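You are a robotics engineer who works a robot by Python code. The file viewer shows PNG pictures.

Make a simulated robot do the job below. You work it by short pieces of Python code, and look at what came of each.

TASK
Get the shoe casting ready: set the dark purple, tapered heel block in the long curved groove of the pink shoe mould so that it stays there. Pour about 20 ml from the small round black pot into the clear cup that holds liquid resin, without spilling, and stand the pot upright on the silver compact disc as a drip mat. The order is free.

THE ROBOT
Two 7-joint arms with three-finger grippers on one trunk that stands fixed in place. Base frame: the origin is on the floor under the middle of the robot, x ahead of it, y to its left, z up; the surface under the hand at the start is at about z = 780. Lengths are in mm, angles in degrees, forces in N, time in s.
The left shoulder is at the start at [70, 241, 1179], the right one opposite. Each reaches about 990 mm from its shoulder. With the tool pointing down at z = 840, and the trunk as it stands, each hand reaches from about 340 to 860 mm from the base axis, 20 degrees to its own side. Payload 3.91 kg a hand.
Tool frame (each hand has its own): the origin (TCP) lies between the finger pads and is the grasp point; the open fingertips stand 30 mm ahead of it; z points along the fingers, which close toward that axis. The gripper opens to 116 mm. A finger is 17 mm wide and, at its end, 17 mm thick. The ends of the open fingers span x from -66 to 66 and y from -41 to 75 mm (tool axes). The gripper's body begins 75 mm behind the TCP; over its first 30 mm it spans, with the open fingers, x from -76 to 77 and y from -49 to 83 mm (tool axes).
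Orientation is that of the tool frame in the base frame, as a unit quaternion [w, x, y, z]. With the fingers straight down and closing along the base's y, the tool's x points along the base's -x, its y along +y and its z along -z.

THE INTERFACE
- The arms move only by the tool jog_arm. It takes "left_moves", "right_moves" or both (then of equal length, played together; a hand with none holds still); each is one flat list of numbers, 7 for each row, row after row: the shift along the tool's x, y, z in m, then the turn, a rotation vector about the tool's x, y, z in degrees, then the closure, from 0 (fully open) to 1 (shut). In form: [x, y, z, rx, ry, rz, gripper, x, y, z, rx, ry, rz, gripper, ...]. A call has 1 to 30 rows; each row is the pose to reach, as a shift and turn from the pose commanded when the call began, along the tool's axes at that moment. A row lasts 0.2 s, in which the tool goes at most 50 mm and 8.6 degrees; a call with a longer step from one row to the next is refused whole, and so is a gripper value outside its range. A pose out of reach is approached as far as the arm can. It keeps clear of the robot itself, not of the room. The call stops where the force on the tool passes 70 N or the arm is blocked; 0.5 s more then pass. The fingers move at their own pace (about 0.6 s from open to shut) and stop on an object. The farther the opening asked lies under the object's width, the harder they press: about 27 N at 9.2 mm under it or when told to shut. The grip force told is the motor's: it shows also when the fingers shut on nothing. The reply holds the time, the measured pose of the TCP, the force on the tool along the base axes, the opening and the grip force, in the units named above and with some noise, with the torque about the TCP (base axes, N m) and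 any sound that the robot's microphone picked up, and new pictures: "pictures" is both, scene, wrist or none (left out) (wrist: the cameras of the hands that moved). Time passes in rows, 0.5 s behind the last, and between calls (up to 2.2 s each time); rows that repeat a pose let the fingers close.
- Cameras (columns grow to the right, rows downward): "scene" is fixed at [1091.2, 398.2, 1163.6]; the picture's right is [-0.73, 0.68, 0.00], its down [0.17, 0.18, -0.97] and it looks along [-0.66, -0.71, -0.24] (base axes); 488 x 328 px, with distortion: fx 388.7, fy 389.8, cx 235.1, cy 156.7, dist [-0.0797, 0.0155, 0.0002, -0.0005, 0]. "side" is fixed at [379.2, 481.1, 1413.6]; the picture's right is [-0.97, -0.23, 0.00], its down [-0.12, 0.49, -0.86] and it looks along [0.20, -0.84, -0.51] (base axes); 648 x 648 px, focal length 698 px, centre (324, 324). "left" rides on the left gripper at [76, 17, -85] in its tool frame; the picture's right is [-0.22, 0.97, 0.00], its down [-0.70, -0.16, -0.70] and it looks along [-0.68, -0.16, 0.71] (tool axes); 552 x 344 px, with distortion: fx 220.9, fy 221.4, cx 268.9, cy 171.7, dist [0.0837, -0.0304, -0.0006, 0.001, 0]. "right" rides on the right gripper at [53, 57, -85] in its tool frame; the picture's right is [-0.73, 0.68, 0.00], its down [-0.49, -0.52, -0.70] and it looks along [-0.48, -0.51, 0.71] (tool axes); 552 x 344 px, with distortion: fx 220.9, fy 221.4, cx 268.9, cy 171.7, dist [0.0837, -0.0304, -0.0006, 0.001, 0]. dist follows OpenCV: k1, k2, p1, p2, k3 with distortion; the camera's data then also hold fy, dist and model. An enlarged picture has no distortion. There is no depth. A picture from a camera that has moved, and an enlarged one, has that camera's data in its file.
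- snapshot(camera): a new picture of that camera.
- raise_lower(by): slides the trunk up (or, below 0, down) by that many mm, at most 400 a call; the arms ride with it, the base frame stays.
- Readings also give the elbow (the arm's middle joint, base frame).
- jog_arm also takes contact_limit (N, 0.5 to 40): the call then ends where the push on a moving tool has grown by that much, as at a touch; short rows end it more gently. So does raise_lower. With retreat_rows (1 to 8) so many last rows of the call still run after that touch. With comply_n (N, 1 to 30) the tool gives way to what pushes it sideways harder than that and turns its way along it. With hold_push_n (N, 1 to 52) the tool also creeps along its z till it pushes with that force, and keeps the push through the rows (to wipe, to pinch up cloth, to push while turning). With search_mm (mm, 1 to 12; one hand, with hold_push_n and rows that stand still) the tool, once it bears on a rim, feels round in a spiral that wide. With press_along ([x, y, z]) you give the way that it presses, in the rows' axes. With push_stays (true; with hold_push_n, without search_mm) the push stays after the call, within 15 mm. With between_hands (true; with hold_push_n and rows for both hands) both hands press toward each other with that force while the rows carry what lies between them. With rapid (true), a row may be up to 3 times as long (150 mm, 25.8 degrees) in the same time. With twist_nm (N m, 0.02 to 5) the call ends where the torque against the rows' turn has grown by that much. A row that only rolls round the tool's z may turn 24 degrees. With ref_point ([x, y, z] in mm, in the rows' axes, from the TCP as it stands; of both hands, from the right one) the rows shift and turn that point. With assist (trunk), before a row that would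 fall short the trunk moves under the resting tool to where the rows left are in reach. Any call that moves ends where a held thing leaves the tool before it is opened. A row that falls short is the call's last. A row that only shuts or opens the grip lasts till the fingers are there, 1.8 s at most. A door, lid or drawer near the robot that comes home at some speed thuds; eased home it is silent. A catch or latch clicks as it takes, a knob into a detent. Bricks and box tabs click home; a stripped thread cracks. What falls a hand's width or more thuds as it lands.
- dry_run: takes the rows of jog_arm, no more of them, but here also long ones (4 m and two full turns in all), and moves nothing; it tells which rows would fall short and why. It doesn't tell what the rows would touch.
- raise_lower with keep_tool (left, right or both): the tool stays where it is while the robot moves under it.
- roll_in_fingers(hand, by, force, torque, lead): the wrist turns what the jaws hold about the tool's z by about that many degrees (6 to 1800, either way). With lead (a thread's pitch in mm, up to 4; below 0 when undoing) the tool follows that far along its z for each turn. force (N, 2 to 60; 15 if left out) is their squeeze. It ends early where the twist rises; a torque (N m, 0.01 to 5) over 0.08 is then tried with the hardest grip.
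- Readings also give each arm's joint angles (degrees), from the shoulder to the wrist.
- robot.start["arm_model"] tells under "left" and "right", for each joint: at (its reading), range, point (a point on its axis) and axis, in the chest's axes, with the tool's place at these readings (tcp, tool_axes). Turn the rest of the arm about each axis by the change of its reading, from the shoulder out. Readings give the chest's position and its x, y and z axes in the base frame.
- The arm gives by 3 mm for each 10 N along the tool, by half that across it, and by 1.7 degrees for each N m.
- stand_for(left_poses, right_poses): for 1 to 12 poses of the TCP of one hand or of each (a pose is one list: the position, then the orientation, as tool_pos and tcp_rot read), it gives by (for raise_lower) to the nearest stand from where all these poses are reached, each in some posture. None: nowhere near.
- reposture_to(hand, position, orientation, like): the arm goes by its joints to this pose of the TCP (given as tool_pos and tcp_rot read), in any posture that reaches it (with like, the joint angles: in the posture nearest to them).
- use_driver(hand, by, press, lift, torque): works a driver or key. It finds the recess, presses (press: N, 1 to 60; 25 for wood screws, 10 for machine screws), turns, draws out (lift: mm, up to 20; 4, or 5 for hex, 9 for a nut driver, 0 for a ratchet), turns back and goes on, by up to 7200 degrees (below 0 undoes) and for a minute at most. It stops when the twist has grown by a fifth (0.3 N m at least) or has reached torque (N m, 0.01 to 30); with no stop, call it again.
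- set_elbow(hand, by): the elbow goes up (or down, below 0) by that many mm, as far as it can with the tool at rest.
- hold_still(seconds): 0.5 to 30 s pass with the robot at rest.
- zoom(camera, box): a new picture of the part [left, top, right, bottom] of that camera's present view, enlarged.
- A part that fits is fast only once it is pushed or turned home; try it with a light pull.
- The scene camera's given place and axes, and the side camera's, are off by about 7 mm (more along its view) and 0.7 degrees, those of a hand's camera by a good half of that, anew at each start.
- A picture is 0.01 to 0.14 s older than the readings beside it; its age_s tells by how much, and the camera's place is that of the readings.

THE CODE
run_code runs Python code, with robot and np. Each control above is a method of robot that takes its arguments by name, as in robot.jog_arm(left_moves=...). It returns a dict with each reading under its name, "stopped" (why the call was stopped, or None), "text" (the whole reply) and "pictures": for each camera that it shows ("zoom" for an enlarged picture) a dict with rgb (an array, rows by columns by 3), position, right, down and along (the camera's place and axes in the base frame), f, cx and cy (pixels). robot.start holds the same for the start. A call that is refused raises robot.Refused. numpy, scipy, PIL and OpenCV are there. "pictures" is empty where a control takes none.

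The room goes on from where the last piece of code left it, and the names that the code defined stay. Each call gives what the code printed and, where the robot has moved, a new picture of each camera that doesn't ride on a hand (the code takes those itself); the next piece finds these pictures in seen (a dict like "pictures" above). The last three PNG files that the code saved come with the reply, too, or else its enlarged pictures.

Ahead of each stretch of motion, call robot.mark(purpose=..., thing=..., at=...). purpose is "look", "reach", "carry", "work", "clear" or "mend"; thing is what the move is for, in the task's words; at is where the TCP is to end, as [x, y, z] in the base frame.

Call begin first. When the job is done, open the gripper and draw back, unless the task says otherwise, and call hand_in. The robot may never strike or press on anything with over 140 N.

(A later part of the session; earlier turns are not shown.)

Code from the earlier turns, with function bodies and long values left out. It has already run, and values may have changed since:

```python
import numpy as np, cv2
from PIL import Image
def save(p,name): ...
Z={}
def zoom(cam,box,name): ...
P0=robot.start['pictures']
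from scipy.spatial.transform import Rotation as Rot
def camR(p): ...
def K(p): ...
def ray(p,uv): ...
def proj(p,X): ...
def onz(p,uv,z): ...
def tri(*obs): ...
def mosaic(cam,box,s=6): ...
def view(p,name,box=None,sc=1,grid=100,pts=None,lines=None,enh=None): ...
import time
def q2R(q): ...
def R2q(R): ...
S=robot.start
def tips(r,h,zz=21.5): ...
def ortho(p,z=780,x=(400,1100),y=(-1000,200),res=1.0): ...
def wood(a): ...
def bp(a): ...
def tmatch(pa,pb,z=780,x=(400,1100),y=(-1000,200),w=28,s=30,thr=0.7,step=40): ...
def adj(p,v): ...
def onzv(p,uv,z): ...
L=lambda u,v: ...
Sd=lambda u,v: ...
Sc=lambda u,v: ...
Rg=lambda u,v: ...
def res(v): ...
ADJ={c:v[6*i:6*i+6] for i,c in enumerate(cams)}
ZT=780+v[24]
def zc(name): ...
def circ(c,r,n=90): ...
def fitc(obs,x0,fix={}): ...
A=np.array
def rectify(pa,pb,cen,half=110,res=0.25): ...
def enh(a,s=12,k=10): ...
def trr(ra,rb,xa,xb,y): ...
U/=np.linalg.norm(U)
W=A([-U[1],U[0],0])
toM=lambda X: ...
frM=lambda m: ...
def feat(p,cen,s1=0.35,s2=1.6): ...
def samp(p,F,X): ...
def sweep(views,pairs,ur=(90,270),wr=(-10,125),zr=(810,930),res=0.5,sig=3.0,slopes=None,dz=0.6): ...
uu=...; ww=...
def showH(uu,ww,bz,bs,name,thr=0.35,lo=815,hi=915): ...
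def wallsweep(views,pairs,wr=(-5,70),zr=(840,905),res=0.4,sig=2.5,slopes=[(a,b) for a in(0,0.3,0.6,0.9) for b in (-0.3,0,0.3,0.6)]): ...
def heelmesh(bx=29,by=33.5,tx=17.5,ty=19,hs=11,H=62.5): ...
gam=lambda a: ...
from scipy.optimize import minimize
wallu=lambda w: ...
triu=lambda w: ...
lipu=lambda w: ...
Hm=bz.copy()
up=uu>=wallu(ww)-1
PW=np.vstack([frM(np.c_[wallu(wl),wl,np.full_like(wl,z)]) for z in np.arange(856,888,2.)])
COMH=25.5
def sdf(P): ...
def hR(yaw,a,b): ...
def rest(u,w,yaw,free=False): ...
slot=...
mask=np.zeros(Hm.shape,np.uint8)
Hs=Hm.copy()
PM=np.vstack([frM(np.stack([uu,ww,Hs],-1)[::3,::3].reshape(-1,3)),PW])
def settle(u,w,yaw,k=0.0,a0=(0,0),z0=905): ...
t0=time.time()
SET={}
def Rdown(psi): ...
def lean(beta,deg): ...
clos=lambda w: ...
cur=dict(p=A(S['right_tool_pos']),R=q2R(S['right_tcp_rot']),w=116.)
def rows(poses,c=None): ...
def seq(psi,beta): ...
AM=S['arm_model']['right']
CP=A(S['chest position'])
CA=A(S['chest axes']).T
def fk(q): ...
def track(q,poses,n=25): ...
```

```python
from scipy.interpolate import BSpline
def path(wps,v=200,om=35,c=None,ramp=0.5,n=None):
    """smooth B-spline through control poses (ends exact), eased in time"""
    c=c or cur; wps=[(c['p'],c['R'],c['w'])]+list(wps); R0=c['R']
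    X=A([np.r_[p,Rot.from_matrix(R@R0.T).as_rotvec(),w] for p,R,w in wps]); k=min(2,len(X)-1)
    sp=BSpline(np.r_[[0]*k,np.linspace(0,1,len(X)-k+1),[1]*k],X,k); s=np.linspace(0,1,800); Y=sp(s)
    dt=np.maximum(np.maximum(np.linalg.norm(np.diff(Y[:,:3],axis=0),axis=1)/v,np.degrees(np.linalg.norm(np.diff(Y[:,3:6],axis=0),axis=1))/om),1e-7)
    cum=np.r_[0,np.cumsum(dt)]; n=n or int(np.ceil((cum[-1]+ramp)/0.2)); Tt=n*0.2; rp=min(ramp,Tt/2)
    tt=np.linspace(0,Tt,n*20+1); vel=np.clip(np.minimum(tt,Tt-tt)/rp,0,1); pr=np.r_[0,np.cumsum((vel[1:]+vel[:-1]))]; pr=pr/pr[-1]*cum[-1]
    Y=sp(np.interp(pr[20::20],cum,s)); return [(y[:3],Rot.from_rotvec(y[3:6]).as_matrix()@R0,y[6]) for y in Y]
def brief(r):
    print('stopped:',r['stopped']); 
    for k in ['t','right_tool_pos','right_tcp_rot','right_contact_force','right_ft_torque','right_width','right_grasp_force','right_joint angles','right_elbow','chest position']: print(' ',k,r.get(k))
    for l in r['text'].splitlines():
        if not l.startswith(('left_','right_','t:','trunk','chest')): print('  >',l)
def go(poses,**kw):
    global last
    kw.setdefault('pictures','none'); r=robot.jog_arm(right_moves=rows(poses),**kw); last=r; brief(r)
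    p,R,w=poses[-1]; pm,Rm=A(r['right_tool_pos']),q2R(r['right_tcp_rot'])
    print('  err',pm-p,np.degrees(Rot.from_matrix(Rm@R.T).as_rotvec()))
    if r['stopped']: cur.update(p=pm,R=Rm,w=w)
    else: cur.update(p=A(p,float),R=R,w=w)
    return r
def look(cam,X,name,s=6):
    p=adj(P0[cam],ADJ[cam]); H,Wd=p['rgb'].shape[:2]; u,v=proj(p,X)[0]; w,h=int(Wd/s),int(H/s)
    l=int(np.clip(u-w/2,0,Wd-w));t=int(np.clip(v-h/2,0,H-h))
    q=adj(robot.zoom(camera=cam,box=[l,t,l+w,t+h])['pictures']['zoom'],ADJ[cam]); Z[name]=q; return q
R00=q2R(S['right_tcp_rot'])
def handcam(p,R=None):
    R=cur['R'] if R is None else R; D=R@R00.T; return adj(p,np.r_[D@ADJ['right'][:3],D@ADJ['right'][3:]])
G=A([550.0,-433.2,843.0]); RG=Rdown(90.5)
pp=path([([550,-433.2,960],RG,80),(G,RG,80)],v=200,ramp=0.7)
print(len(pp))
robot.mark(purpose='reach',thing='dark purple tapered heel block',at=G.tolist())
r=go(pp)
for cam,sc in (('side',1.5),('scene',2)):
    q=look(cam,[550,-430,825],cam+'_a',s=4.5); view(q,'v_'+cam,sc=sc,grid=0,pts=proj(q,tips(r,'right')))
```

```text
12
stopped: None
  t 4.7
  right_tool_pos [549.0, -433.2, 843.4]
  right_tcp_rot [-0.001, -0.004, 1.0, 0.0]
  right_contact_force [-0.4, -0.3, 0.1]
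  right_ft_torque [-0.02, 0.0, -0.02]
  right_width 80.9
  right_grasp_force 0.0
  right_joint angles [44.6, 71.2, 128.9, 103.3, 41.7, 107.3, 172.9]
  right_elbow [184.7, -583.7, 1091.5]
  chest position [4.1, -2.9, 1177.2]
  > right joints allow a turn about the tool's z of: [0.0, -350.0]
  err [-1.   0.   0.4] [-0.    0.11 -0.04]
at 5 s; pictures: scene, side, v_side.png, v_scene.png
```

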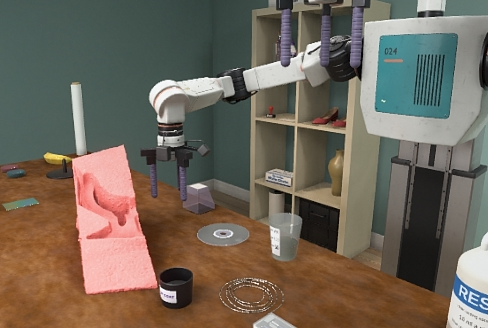

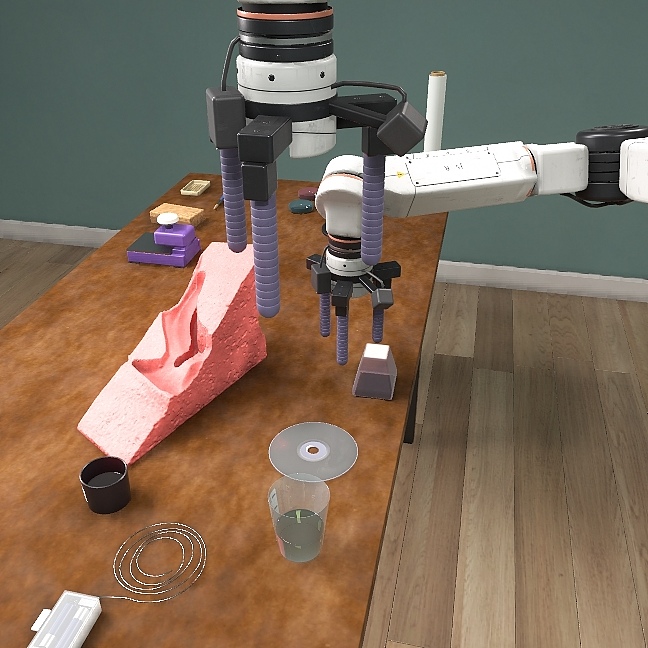

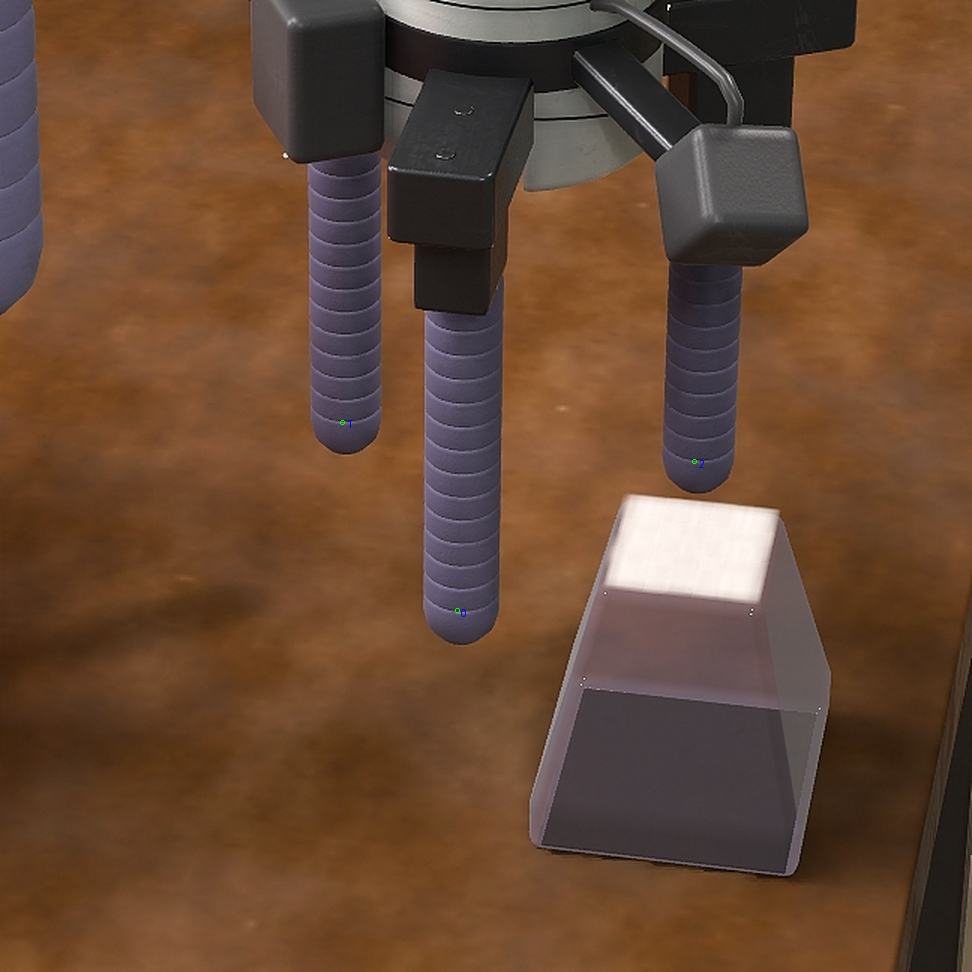

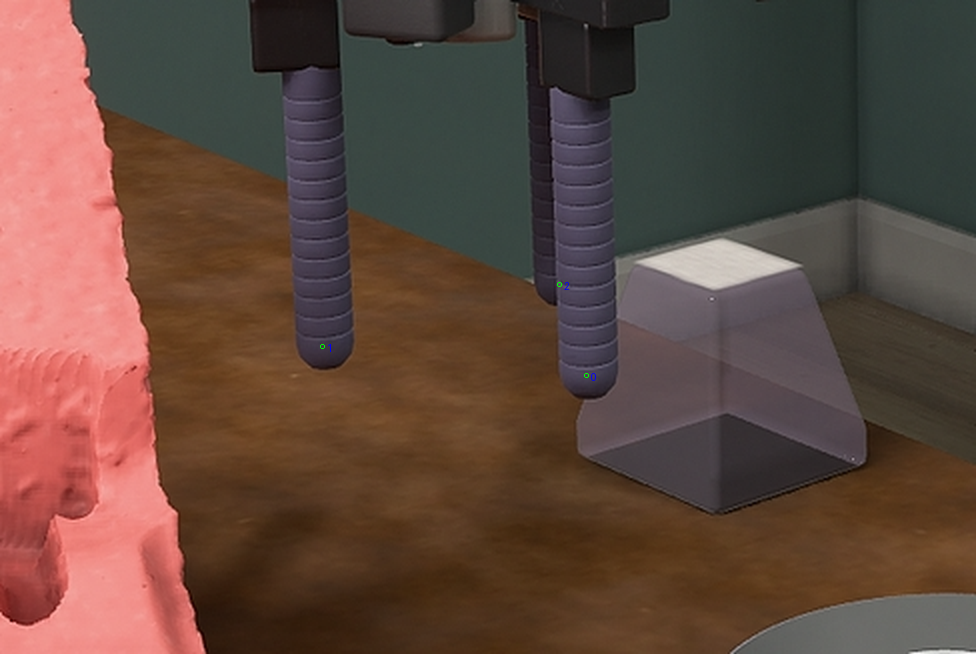

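```python
sa,ca=Z['side_a'],Z['scene_a']
tp=[tri((sa,A(a)/1.5),(ca,A(b)/2)) for a,b in [((604,585),(710,288)),((760,602),(804,266)),((779,511),(724,238)),((625,495),(633,262))]]
for t in tp: print(t)
bs_=[onz(sa,A(a)/1.5,ZT+0.5) for a in [(542,846),(786,873),(818,713),(584,688)]]; print(A(bs_),np.mean(bs_,0),np.mean([t[0] for t in tp],0))
for cam in ('side','scene'):
    a=robot.snapshot(camera=cam)['pictures'][cam]['rgb'].astype(int); d=np.abs(a-P0[cam]['rgb'].astype(int)).max(2)
    Image.fromarray(np.clip(d*4,0,255).astype(np.uint8)).save('d_'+cam+'.png')
r=robot.snapshot(camera='right'); view(r['pictures']['right'],'v1',sc=2,grid=0)
```

```text
(array([ 513.43, -370.79,  843.3 ]), [0.6, 0.6])
(array([ 479.09, -370.67,  843.15]), [0.1, 0.1])
(array([ 480.43, -407.81,  843.27]), [0.0, 0.0])
(array([ 515.07, -406.85,  843.33]), [0.1, 0.1])
[[ 523.08 -356.26  781.05]
 [ 468.78 -358.38  781.05]
 [ 470.41 -420.77  781.05]
 [ 525.07 -418.81  781.05]] [ 496.83 -388.55  781.05] [ 497.01 -389.03  843.26]
at 5 s; pictures: d_side.png, d_scene.png, v1.png
```

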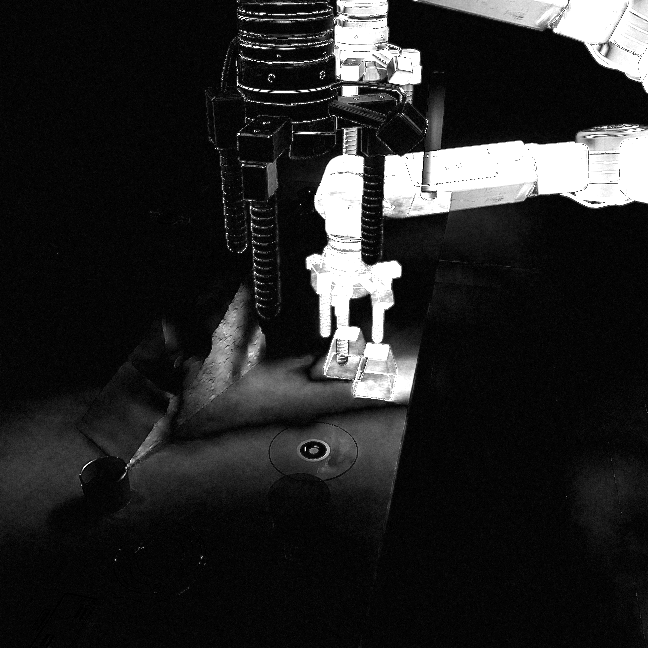

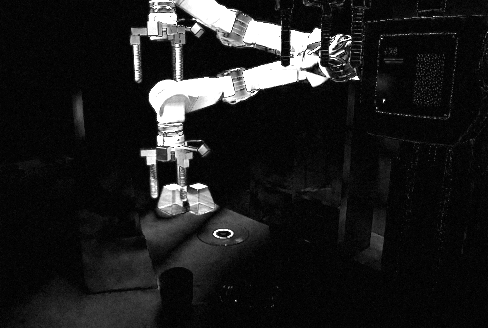

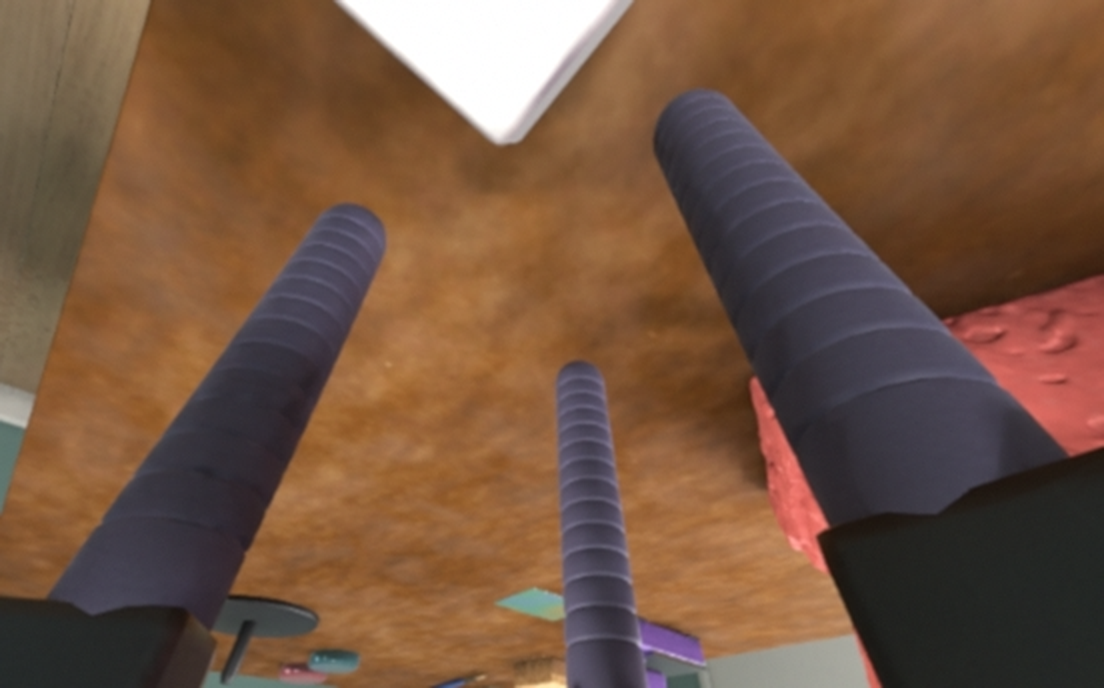

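```python
HC=A([497.0,-389.0,ZT]); hy=1.9; RG=Rdown(90+hy); RH=Rot.from_euler('z',hy,degrees=True).as_matrix()
G=HC-RG[:,1]*3.5; G[2]=843
def ftips(p,R,w,zz=21.5):
    Rr=w/2+8.5; return A(p)+A([[Rr*np.cos(a),Rr*np.sin(a),zz] for a in np.radians([90,210,330])])@R.T
pp=path([(cur['p']+[-4,6,42],cur['R'],90),(G+[3,0,42],RG,90),(G,RG,80)],v=130,ramp=0.5)
print(len(pp),[round(float(sdf((ftips(*q)-HC)@RH).min()-8.5),1) for q in pp])
print(robot.dry_run(right_moves=rows(pp))['text'])
print(robot.dry_run(right_moves=rows(pp+[(G+[20,10,110],Rdown(100),50)]+seq(140,320)[2:]))['text'])
```

```text
8 [20.7, 21.4, 21.5, 22.3, 21.5, 15.3, 11.5, 10.2]
right hand would fall short: row 6, 7, 8 (row 6: joint 3, 7 at its end (1 is at the shoulder); short by 10.0 mm and 0.0 degrees; another posture of the arm reaches the last pose; with assist the robot looks for a place from which the rows are in reach)
right hand would fall short: row 6, 7, 8 (row 6: joint 3, 7 at its end (1 is at the shoulder); short by 10.0 mm and 0.0 degrees; another posture of the arm reaches the last pose; with assist the robot looks for a place from which the rows are in reach)
at 5 s; pictures: scene, side
```

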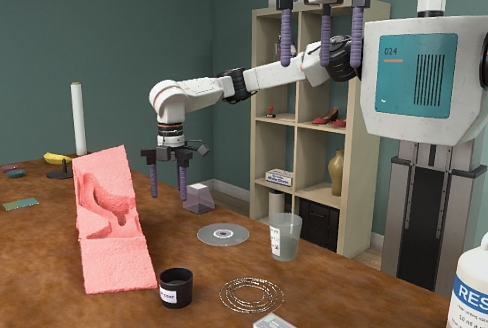

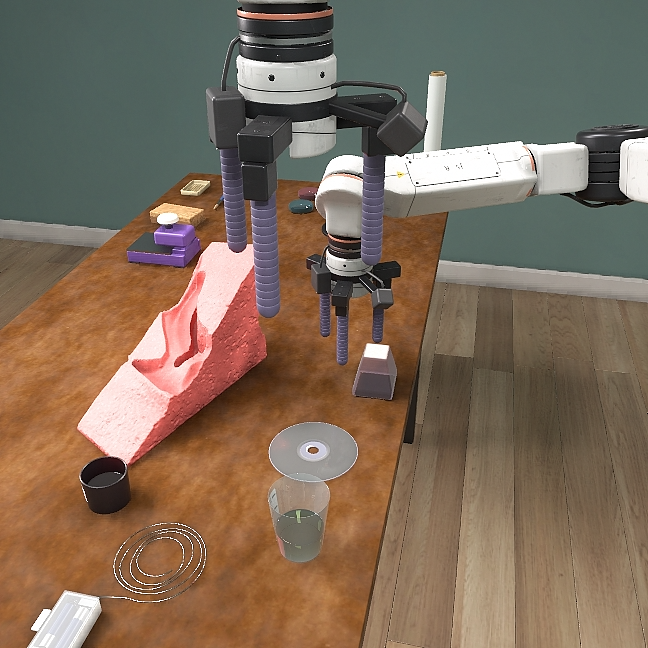

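```python
for dpsi,b,l in [(1.5,0,0),(3,0,0),(5,0,0),(0,90,4),(0,270,4),(0,180,4),(0,0,4)]:
    Rg_=lean(b,l)@Rdown(90+hy+dpsi); Gg=G+[0,0,-21.5]-Rg_[:,2]*21.5
    pq=path([(cur['p']+[-4,6,42],cur['R'],90),(Gg+[3,0,42],Rg_,90),(Gg,Rg_,80)],v=130,ramp=0.5)
    print(dpsi,b,l,robot.dry_run(right_moves=rows(pq))['text'][:140],track(last['right_joint angles'],[pq[-1]])[0][0].round())
```

```text
1.5 0 0 every row is in reach [ 40.  75. 129. 115.  43. 104. 179.]
3 0 0 every row is in reach [ 40.  75. 129. 115.  43. 104. 178.]
5 0 0 every row is in reach [ 41.  75. 129. 115.  43. 104. 176.]
0 90 4 every row is in reach [ 42.  74. 127. 115.  37. 109. 181.]
0 270 4 right hand would fall short: row 6, 7, 8 (row 6: joint 3, 7 at its end (1 is at the shoulder); short by 19.0 mm and 1.0 degrees; another pos [ 38.  76. 132. 113.  49. 101. 180.]
0 180 4 right hand would fall short: row 5, 6, 7, 8 (row 5: joint 3, 7 at its end (1 is at the shoulder); short by 13.0 mm and 1.0 degrees; another  [ 37.  78. 131. 117.  44.  98. 185.]
0 0 4 every row is in reach [ 43.  73. 128. 111.  42. 110. 177.]
at 5 s; pictures: scene, side
```

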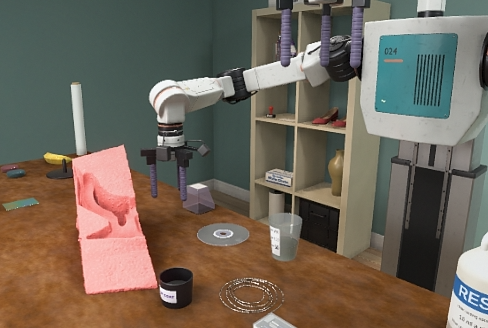

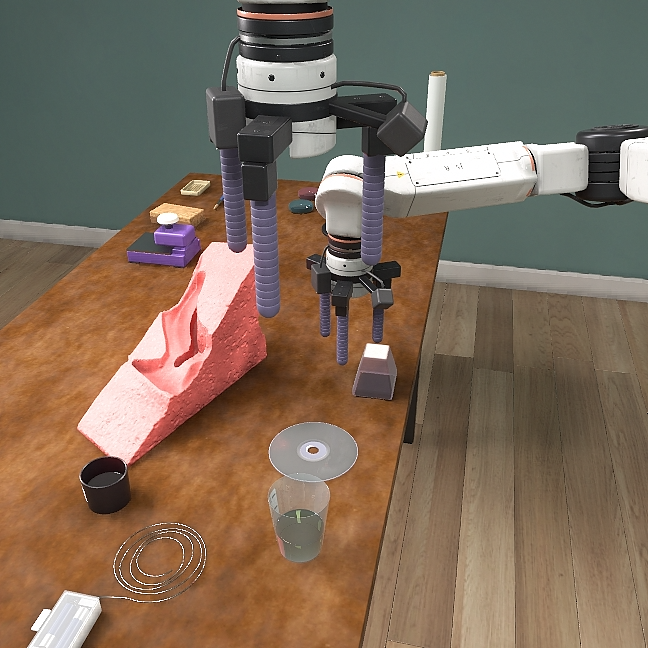

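```python
RG=Rdown(90+hy+2); G=G+[0.4,0,0]
pp=path([(cur['p']+[-4,6,42],cur['R'],90),(G+[3,0,42],RG,90),(G,RG,78)],v=130,ramp=0.5)
robot.mark(purpose='mend',thing='dark purple tapered heel block',at=G.tolist())
r=go(pp)
def ov(Hp,HR,s=4.5):
    for cam,sc in (('side',1.5),('scene',2)):
        q=look(cam,Hp+HR[:,2]*35,cam+'_a',s=s); view(q,'v_'+cam,sc=sc,grid=0,pts=proj(q,np.vstack([m[:4] for m in heelmesh()[::2][:2]])@HR.T+Hp))
    q=handcam(robot.snapshot(camera='right')['pictures']['right']); Z['right_a']=q; view(q,'v_right',sc=2,grid=0,pts=proj(q,np.vstack([m[:4] for m in heelmesh()[::2][:2]])@HR.T+Hp))
ov(HC,RH)
```

```text
stopped: None
  t 6.8
  right_tool_pos [498.3, -390.2, 844.8]
  right_tcp_rot [-0.001, -0.037, 0.999, 0.0]
  right_contact_force [0.2, 0.2, -0.1]
  right_ft_torque [0.04, -0.02, 0.01]
  right_width 79.6
  right_grasp_force 0.1
  right_joint angles [26.2, 70.5, 147.0, 115.1, 34.7, 113.2, 173.0]
  right_elbow [155.5, -582.9, 1064.8]
  chest position [3.9, -2.8, 1177.5]
  > right joints allow a turn about the tool's z of: [0.0, -350.0]
  err [0.78 2.3  1.8 ] [-0.    0.11  0.34]
at 7 s; pictures: scene, side, v_side.png, v_scene.png, v_right.png
```

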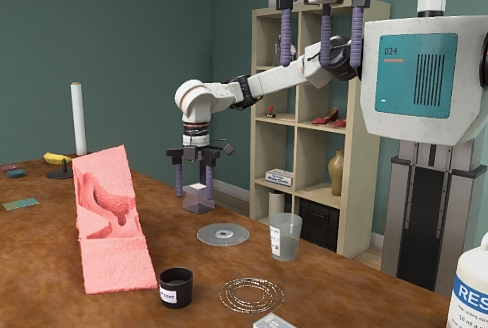

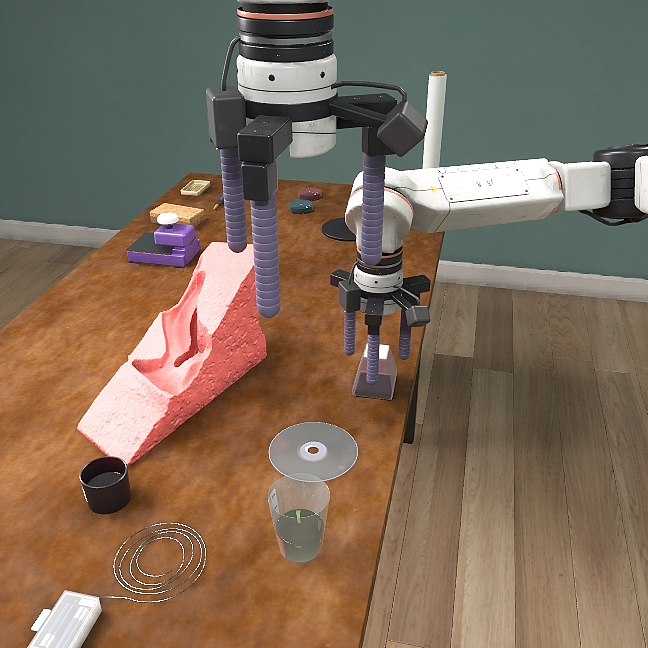

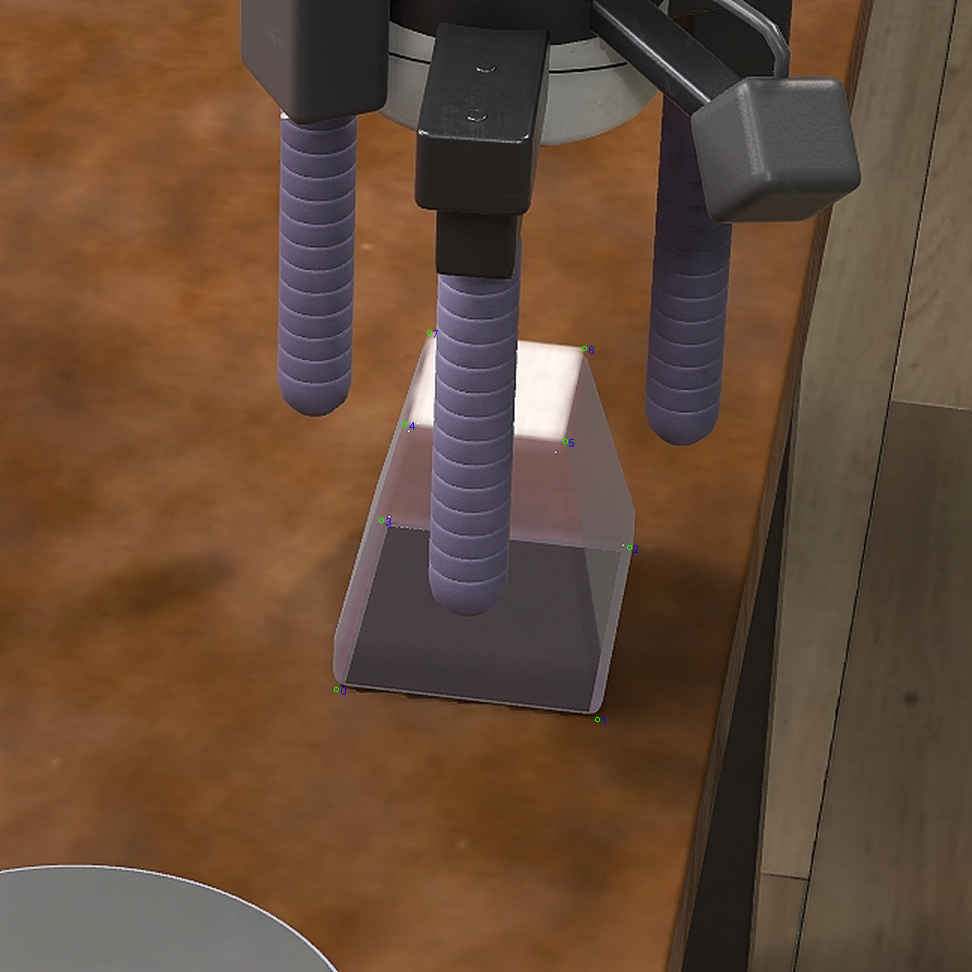

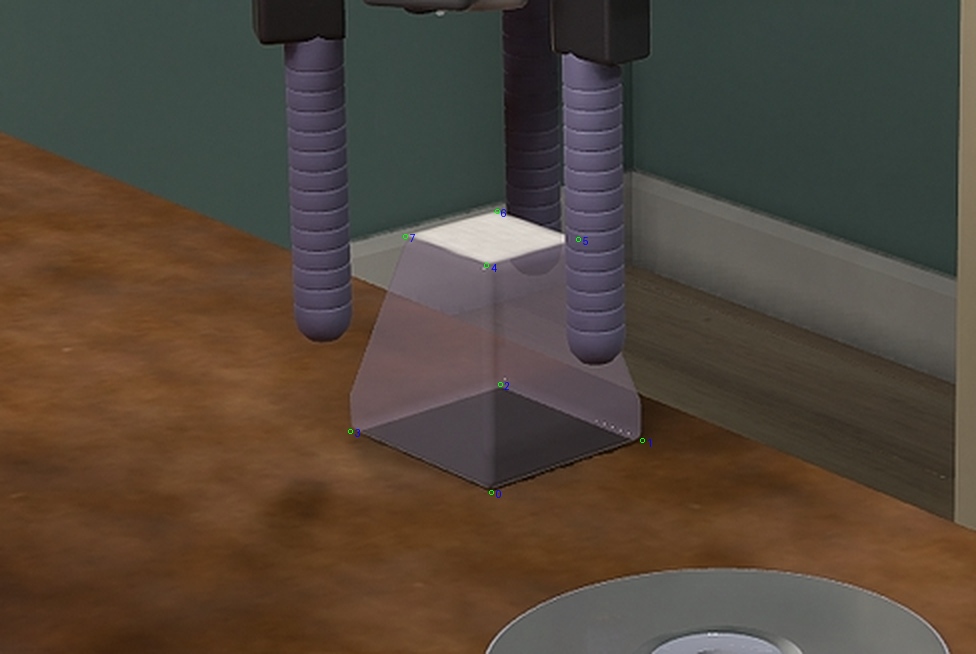

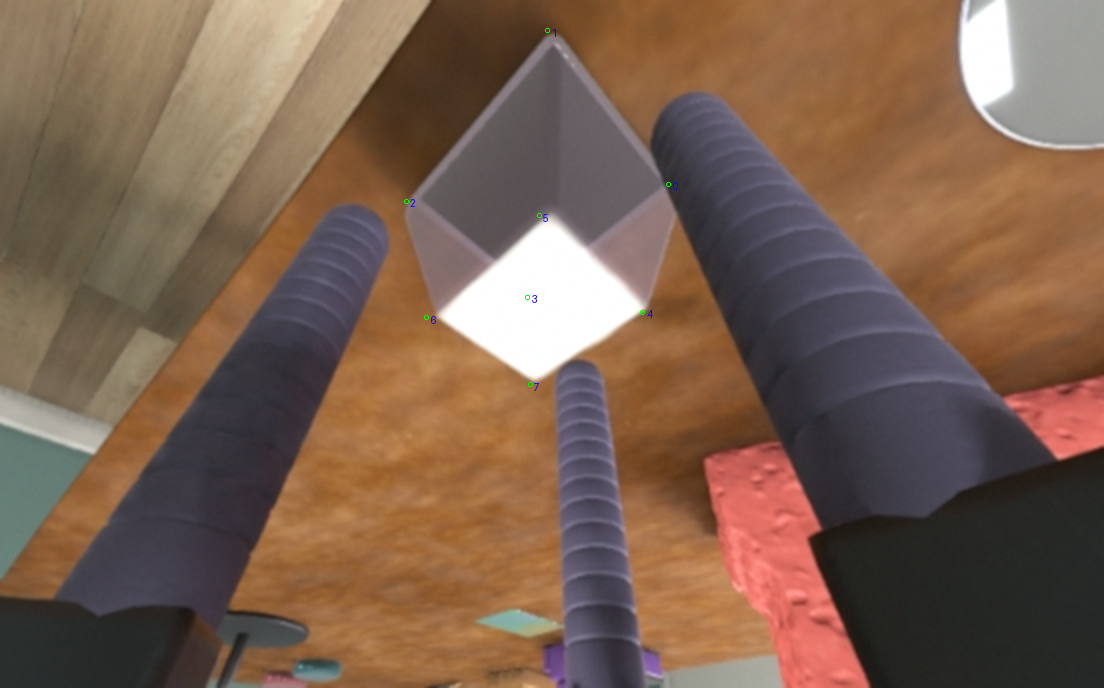

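```python
def sync(r=None):
    r=r or last; cur.update(p=A(r['right_tool_pos']),R=q2R(r['right_tcp_rot']))
sync()
Rg_=lean(70,2.5)@Rdown(94); Gg=A([498.0,-391.2,843.5])
robot.mark(purpose='reach',thing='dark purple tapered heel block',at=Gg.tolist())
r=go([(Gg,Rg_,w) for w in (68,60,54,48)])
ov(HC,RH)
```

```text
stopped: None
  t 8.8
  right_tool_pos [497.4, -392.4, 842.8]
  right_tcp_rot [-0.008, -0.031, 0.999, -0.02]
  right_contact_force [0.2, 1.0, 1.9]
  right_ft_torque [-0.05, -0.02, 0.0]
  right_width 54.7
  right_grasp_force 15.8
  right_joint angles [28.1, 70.2, 144.6, 115.4, 31.7, 115.6, 173.3]
  right_elbow [161.9, -583.5, 1065.1]
  chest position [2.8, -1.4, 1177.3]
  > right joints allow a turn about the tool's z of: [0.0, -350.0]
  err [-0.6 -1.2 -0.7] [ 0.02 -0.03 -0.44]
at 9 s; pictures: scene, side, v_side.png, v_scene.png, v_right.png
```

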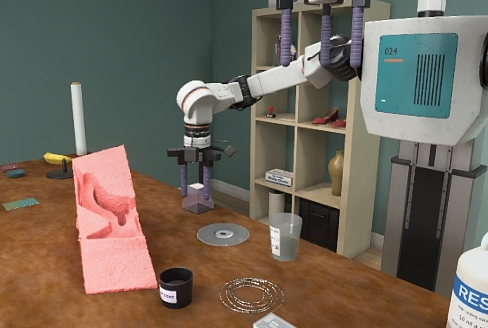

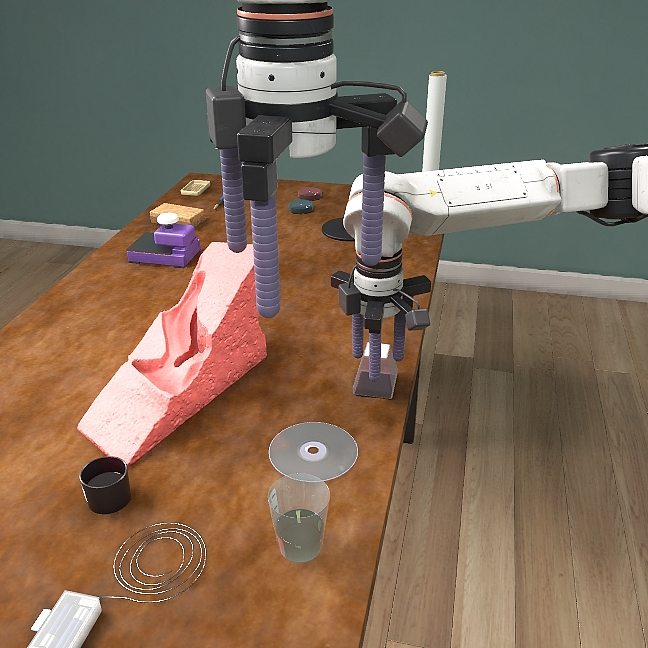

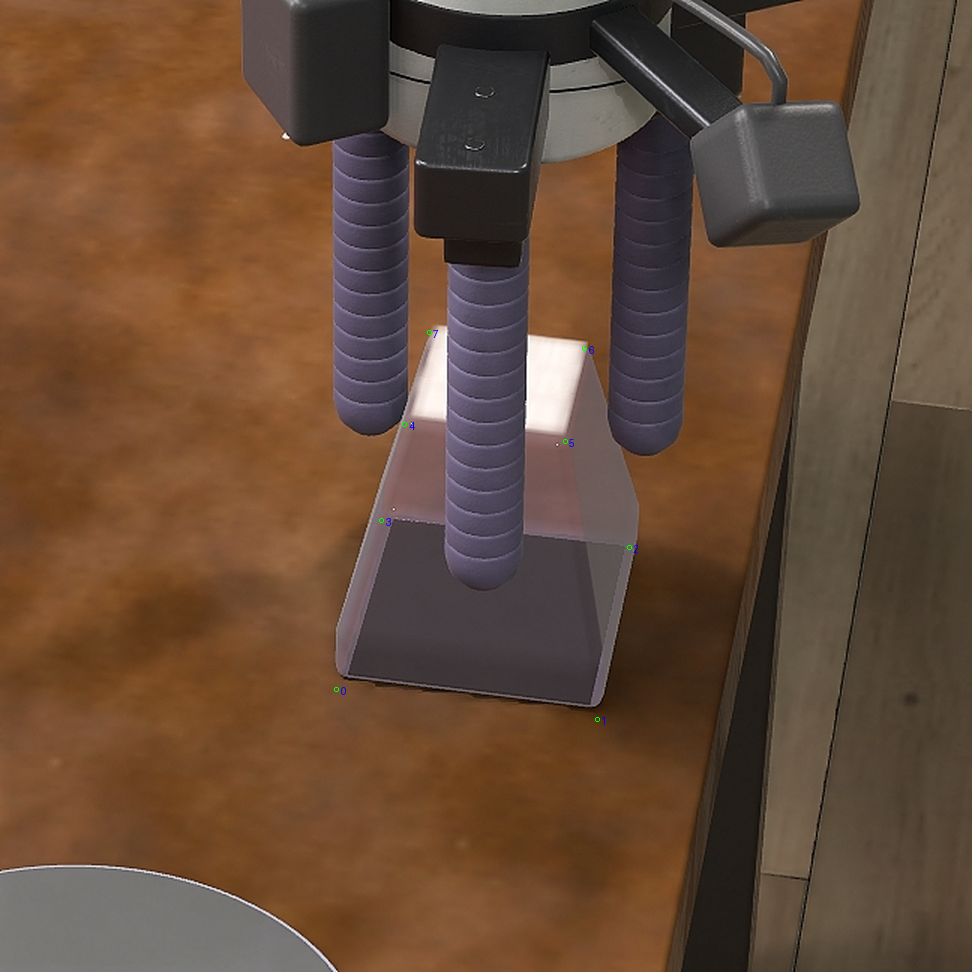

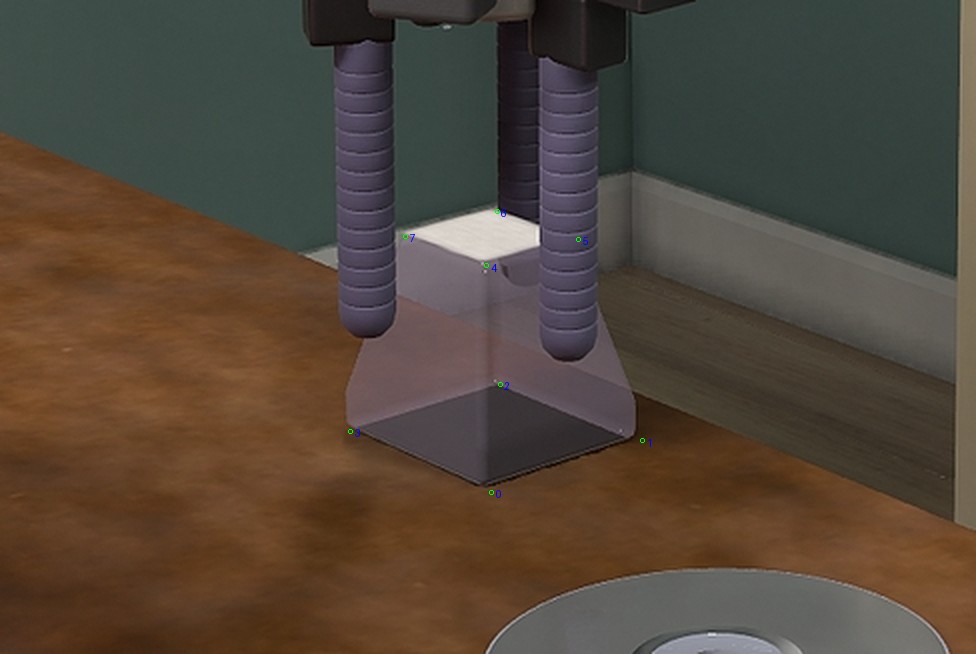

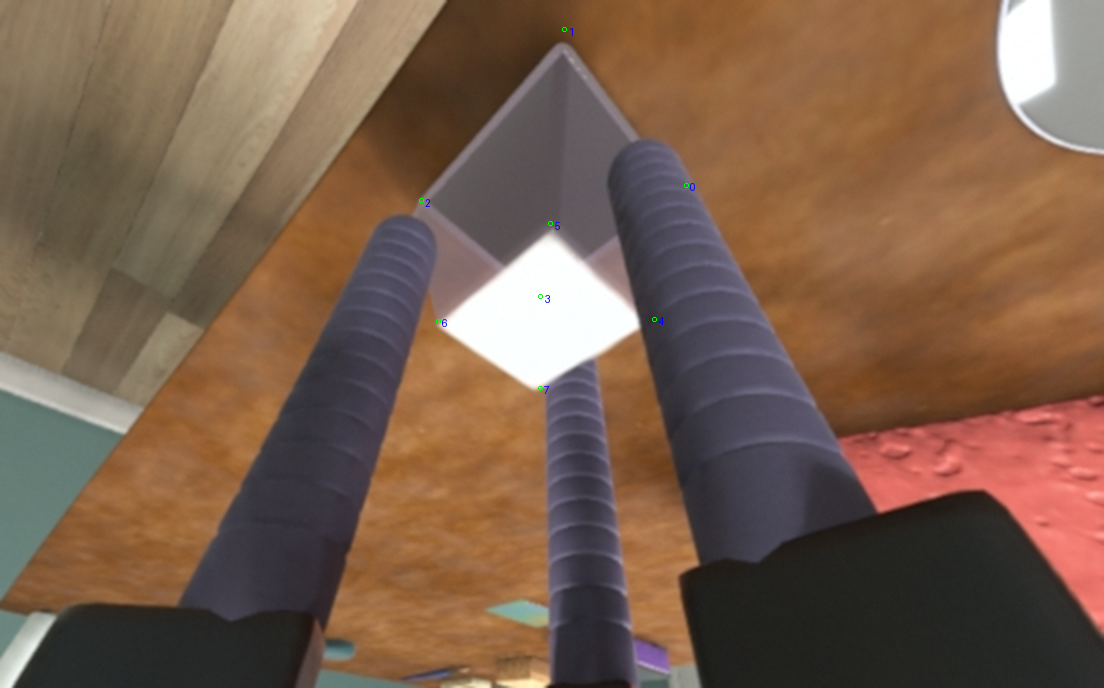

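```python
sync()
HC=A([496.6,-392.3,ZT]); RH=Rot.from_euler('z',2.4,degrees=True).as_matrix()
hp_t=cur['R'].T@(HC-cur['p']); hR_t=cur['R'].T@RH
ref_right=Z['right_a']
tgt=cur['p']+[6,3,25]
robot.mark(purpose='carry',thing='dark purple tapered heel block',at=tgt.tolist())
r=go(path([(tgt,Rot.from_euler('z',3,degrees=True).as_matrix()@cur['R'],48)],v=70,ramp=0.4))
sync(); ov(cur['p']+cur['R']@hp_t,cur['R']@hR_t)
```

```text
stopped: None
  t 10.0
  right_tool_pos [503.1, -390.5, 866.3]
  right_tcp_rot [-0.009, -0.056, 0.998, -0.019]
  right_contact_force [-0.1, -0.8, -1.5]
  right_ft_torque [-0.03, -0.01, 0.0]
  right_width 54.7
  right_grasp_force 16.0
  right_joint angles [35.8, 71.8, 138.9, 115.4, 34.6, 116.5, 171.0]
  right_elbow [172.4, -582.5, 1082.8]
  chest position [3.6, -1.3, 1178.7]
  > right joints allow a turn about the tool's z of: [0.0, -350.0]
  err [-0.3 -1.1 -1.5] [ 0.13  0.18 -0.14]
at 10 s; pictures: scene, side, v_side.png, v_scene.png, v_right.png
```

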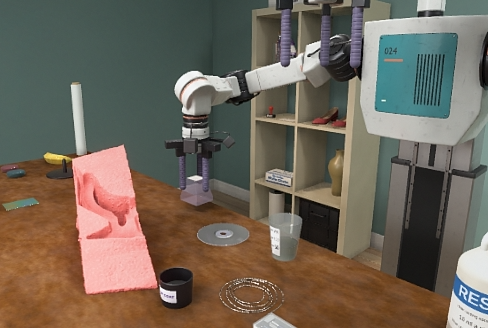

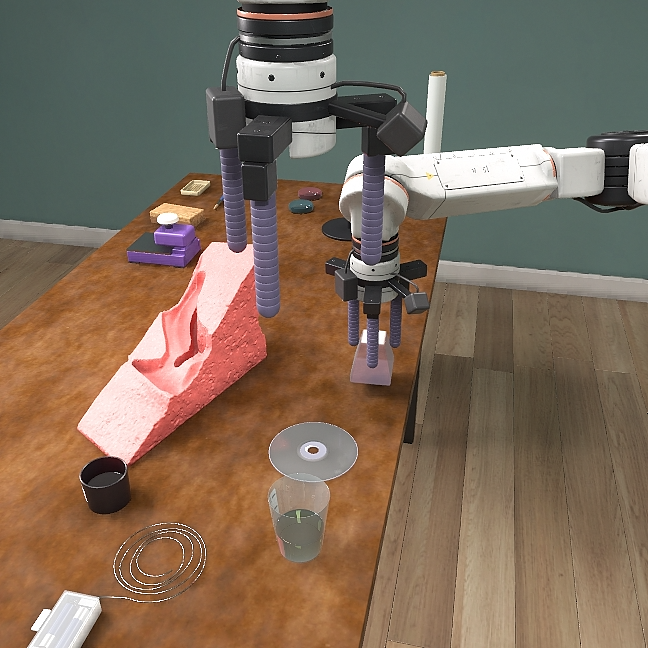

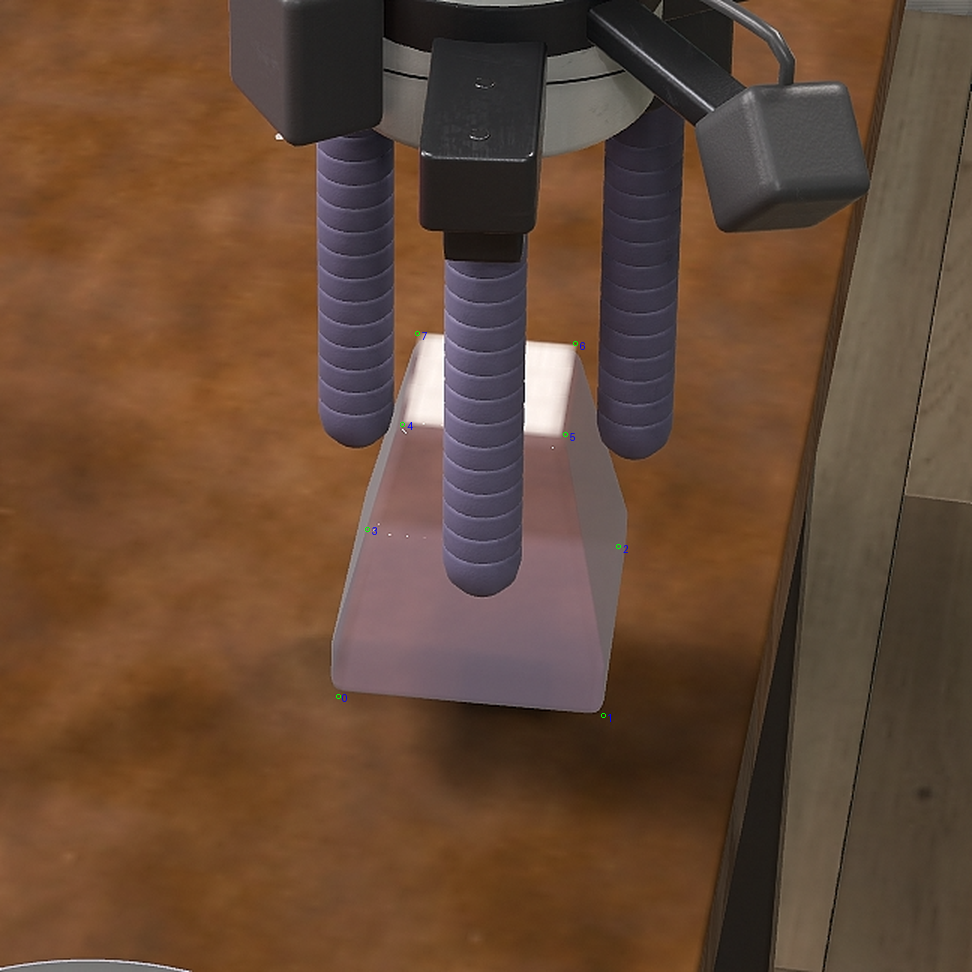

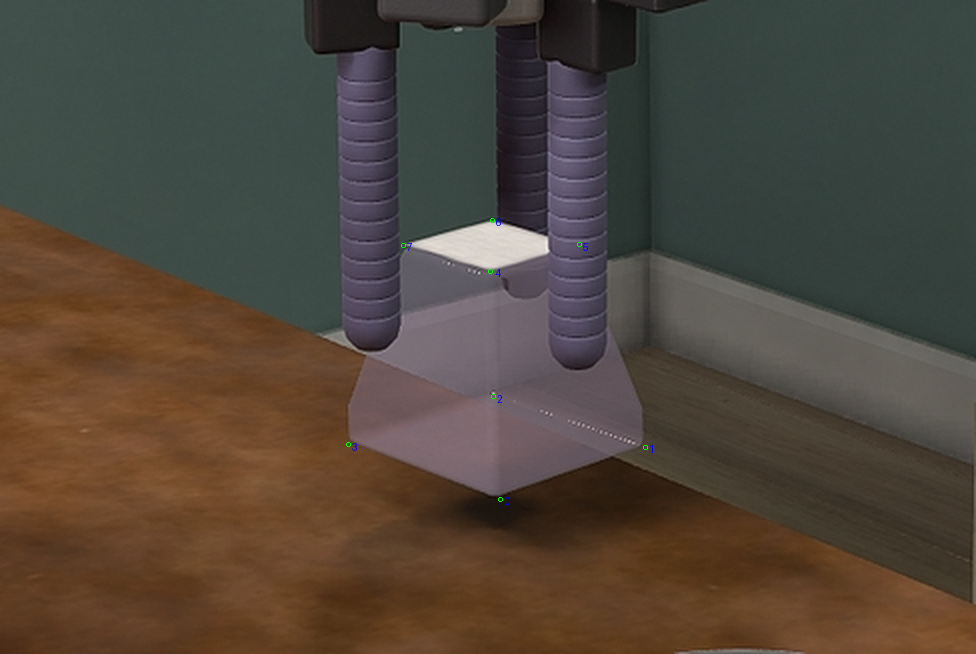

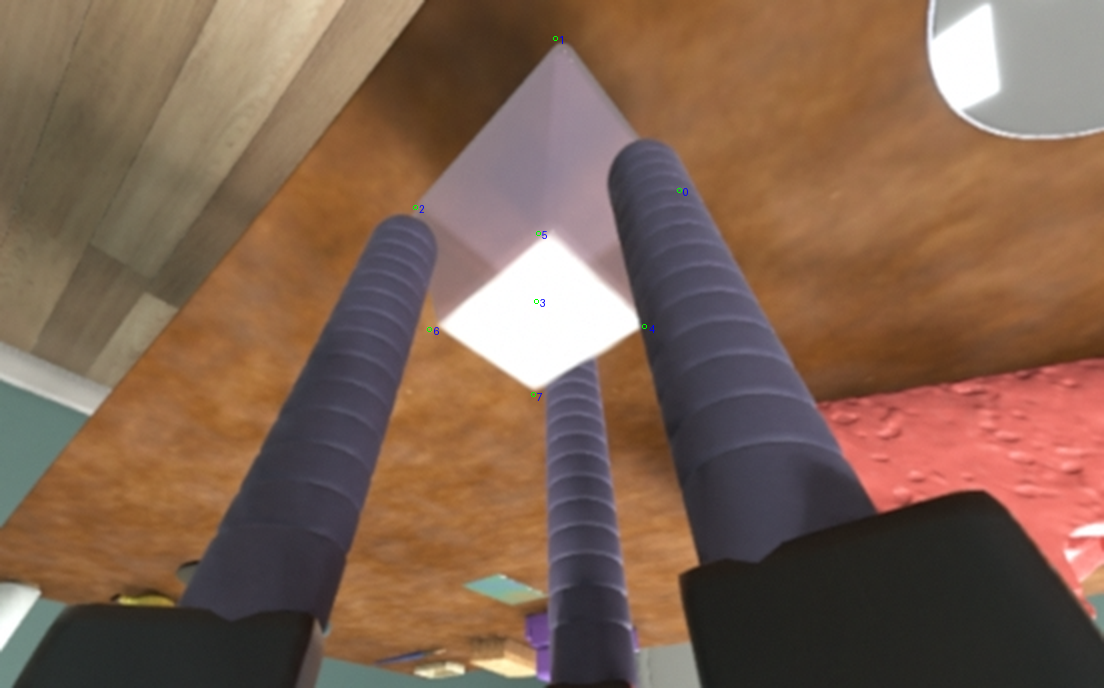

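```python
PM_slot=np.vstack([frM(np.stack([uu,ww,Hs],-1)[::3,::3].reshape(-1,3)),PW])
PM_flat=np.vstack([frM(np.stack([uu,ww,np.where((mask>0)&~up,Hm-1,Hs)],-1)[::3,::3].reshape(-1,3)),PW])
def tcp_for(com,R):
    Rt=R@hR_t.T; return com-R[:,2]*COMH-Rt@hp_t,Rt
def rep(com,R,P):
    m=toM(P); d=sdf((P-com)@R+[0,0,COMH]); iw=m[:,0]>=wallu(m[:,1])-1.01; it=(m[:,1]>60)&(m[:,0]<triu(m[:,1]))
    p,Rt=tcp_for(com,R); fc=[[round(float(np.linalg.norm(P-t,axis=1).min()-8.5),1) for t in ftips(p,Rt,w)] for w in (55,66)]
    n=R[:,2]
    print(toM(com),'lean u %.0f w %.0f'%(np.degrees(np.arcsin(n@U)),np.degrees(np.arcsin(n@W))),'th %.0f'%(71-np.degrees(np.arctan2(R[1,0],R[0,0]))),'wall %.1f tri %.1f floor %.1f'%(d[iw].min(),d[it].min(),d[~iw&~it].min()),fc)
for nm,P in (('slot',PM_slot),('flat',PM_flat)):
    PM=P
    for th,u,w in [(15,178,58),(25,180,60)]:
        com,R,ct,i=settle(u,w,71-th,k=0.25); print(nm,end=' ');rep(com,R,P); SET[nm]=(com,R); print(ct.astype(int).tolist())
    for u,w,th in [(170,47,12),(172,50,12),(173,50,18),(174,52,15),(175,52,22)]:
        v=rest(u,w,71-th); print('  rest',end=' '); rep(frM([u,w,v[0]]),hR(71-th,v[1],v[2]),P)
```

```text
slot [172.82  47.58 882.31] lean u -2 w -25 th 7 wall -0.1 tri -0.1 floor -0.3 [[10.3, 40.3, 6.2], [10.8, 43.4, 4.7]]
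[[160, 40, 850], [165, 40, 850], [165, 45, 850], [170, 65, 865], [170, 70, 865], [175, 25, 850], [175, 40, 850], [180, 25, 850], [180, 40, 850], [180, 45, 850], [185, 25, 850], [185, 45, 850], [190, 15, 885], [200, 20, 855], [200, 50, 855], [200, 55, 860]]
slot [172.82  47.58 882.31] lean u -2 w -25 th 7 wall -0.1 tri -0.1 floor -0.3 [[10.3, 40.3, 6.2], [10.8, 43.4, 4.7]]
[[160, 40, 850], [165, 40, 850], [165, 45, 850], [170, 65, 865], [170, 70, 865], [175, 25, 850], [175, 40, 850], [180, 25, 850], [180, 40, 850], [180, 45, 850], [185, 25, 850], [185, 45, 850], [190, 15, 885], [200, 20, 855], [200, 50, 855], [200, 55, 860]]
  rest [170.    47.   883.51] lean u -4 w -29 th 12 wall 0.5 tri 1.6 floor -0.4 [[15.9, 42.7, 8.6], [14.0, 45.9, 7.2]]
  rest [172.    50.   883.36] lean u -2 w -25 th 11 wall 2.3 tri -0.2 floor -0.1 [[14.2, 41.6, 6.1], [14.3, 44.9, 4.4]]
  rest [173.    50.   883.56] lean u -2 w -26 th 17 wall 2.0 tri -0.1 floor -0.5 [[16.8, 41.2, 3.8], [17.0, 44.5, 1.8]]
  rest [174.    52.   884.37] lean u -2 w -25 th 14 wall 3.2 tri -0.2 floor -0.1 [[14.0, 41.6, 4.9], [14.7, 45.0, 3.0]]
  rest [175.    52.   884.45] lean u -2 w -25 th 20 wall 3.2 tri -0.3 floor -0.2 [[17.2, 41.0, 2.0], [18.6, 44.3, -0.2]]
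flat [156.21  51.41 882.82] lean u -12 w -16 th 10 wall 7.0 tri -0.2 floor -0.1 [[23.9, 40.5, 25.5], [22.1, 41.9, 23.7]]
[[155, 25, 850], [155, 30, 850], [160, 25, 850], [160, 30, 850], [165, 25, 850], [170, 65, 865], [170, 70, 865]]
flat [160.5   50.48 883.6 ] lean u -9 w -18 th 8 wall 5.0 tri -0.2 floor -0.1 [[23.6, 42.3, 20.6], [21.8, 43.8, 18.6]]
[[155, 30, 850], [160, 25, 850], [160, 30, 850], [165, 25, 850], [170, 65, 865], [170, 70, 865], [175, 70, 865], [175, 75, 865]]
  rest [170.   47.  886.9] lean u -10 w -24 th 13 wall -0.5 tri 3.5 floor -0.4 [[16.1, 42.8, 14.9], [16.3, 45.7, 13.9]]
  rest [172.    50.   885.56] lean u -6 w -17 th 12 wall -0.4 tri -0.1 floor -0.3 [[15.2, 40.3, 10.4], [14.6, 43.3, 8.8]]
  rest [173.    50.   886.07] lean u -5 w -17 th 18 wall -0.3 tri -0.2 floor -0.3 [[17.7, 40.4, 7.3], [17.8, 43.5, 5.4]]
  rest [174.    52.   886.13] lean u -8 w -18 th 16 wall 0.1 tri -0.1 floor -0.1 [[15.4, 39.5, 10.3], [15.4, 42.5, 8.8]]
  rest [175.    52.   886.22] lean u -7 w -18 th 22 wall 0.3 tri -0.1 floor -0.1 [[18.5, 39.1, 7.3], [19.2, 42.1, 5.4]]
at 10 s; pictures: none, as the robot has not moved
```

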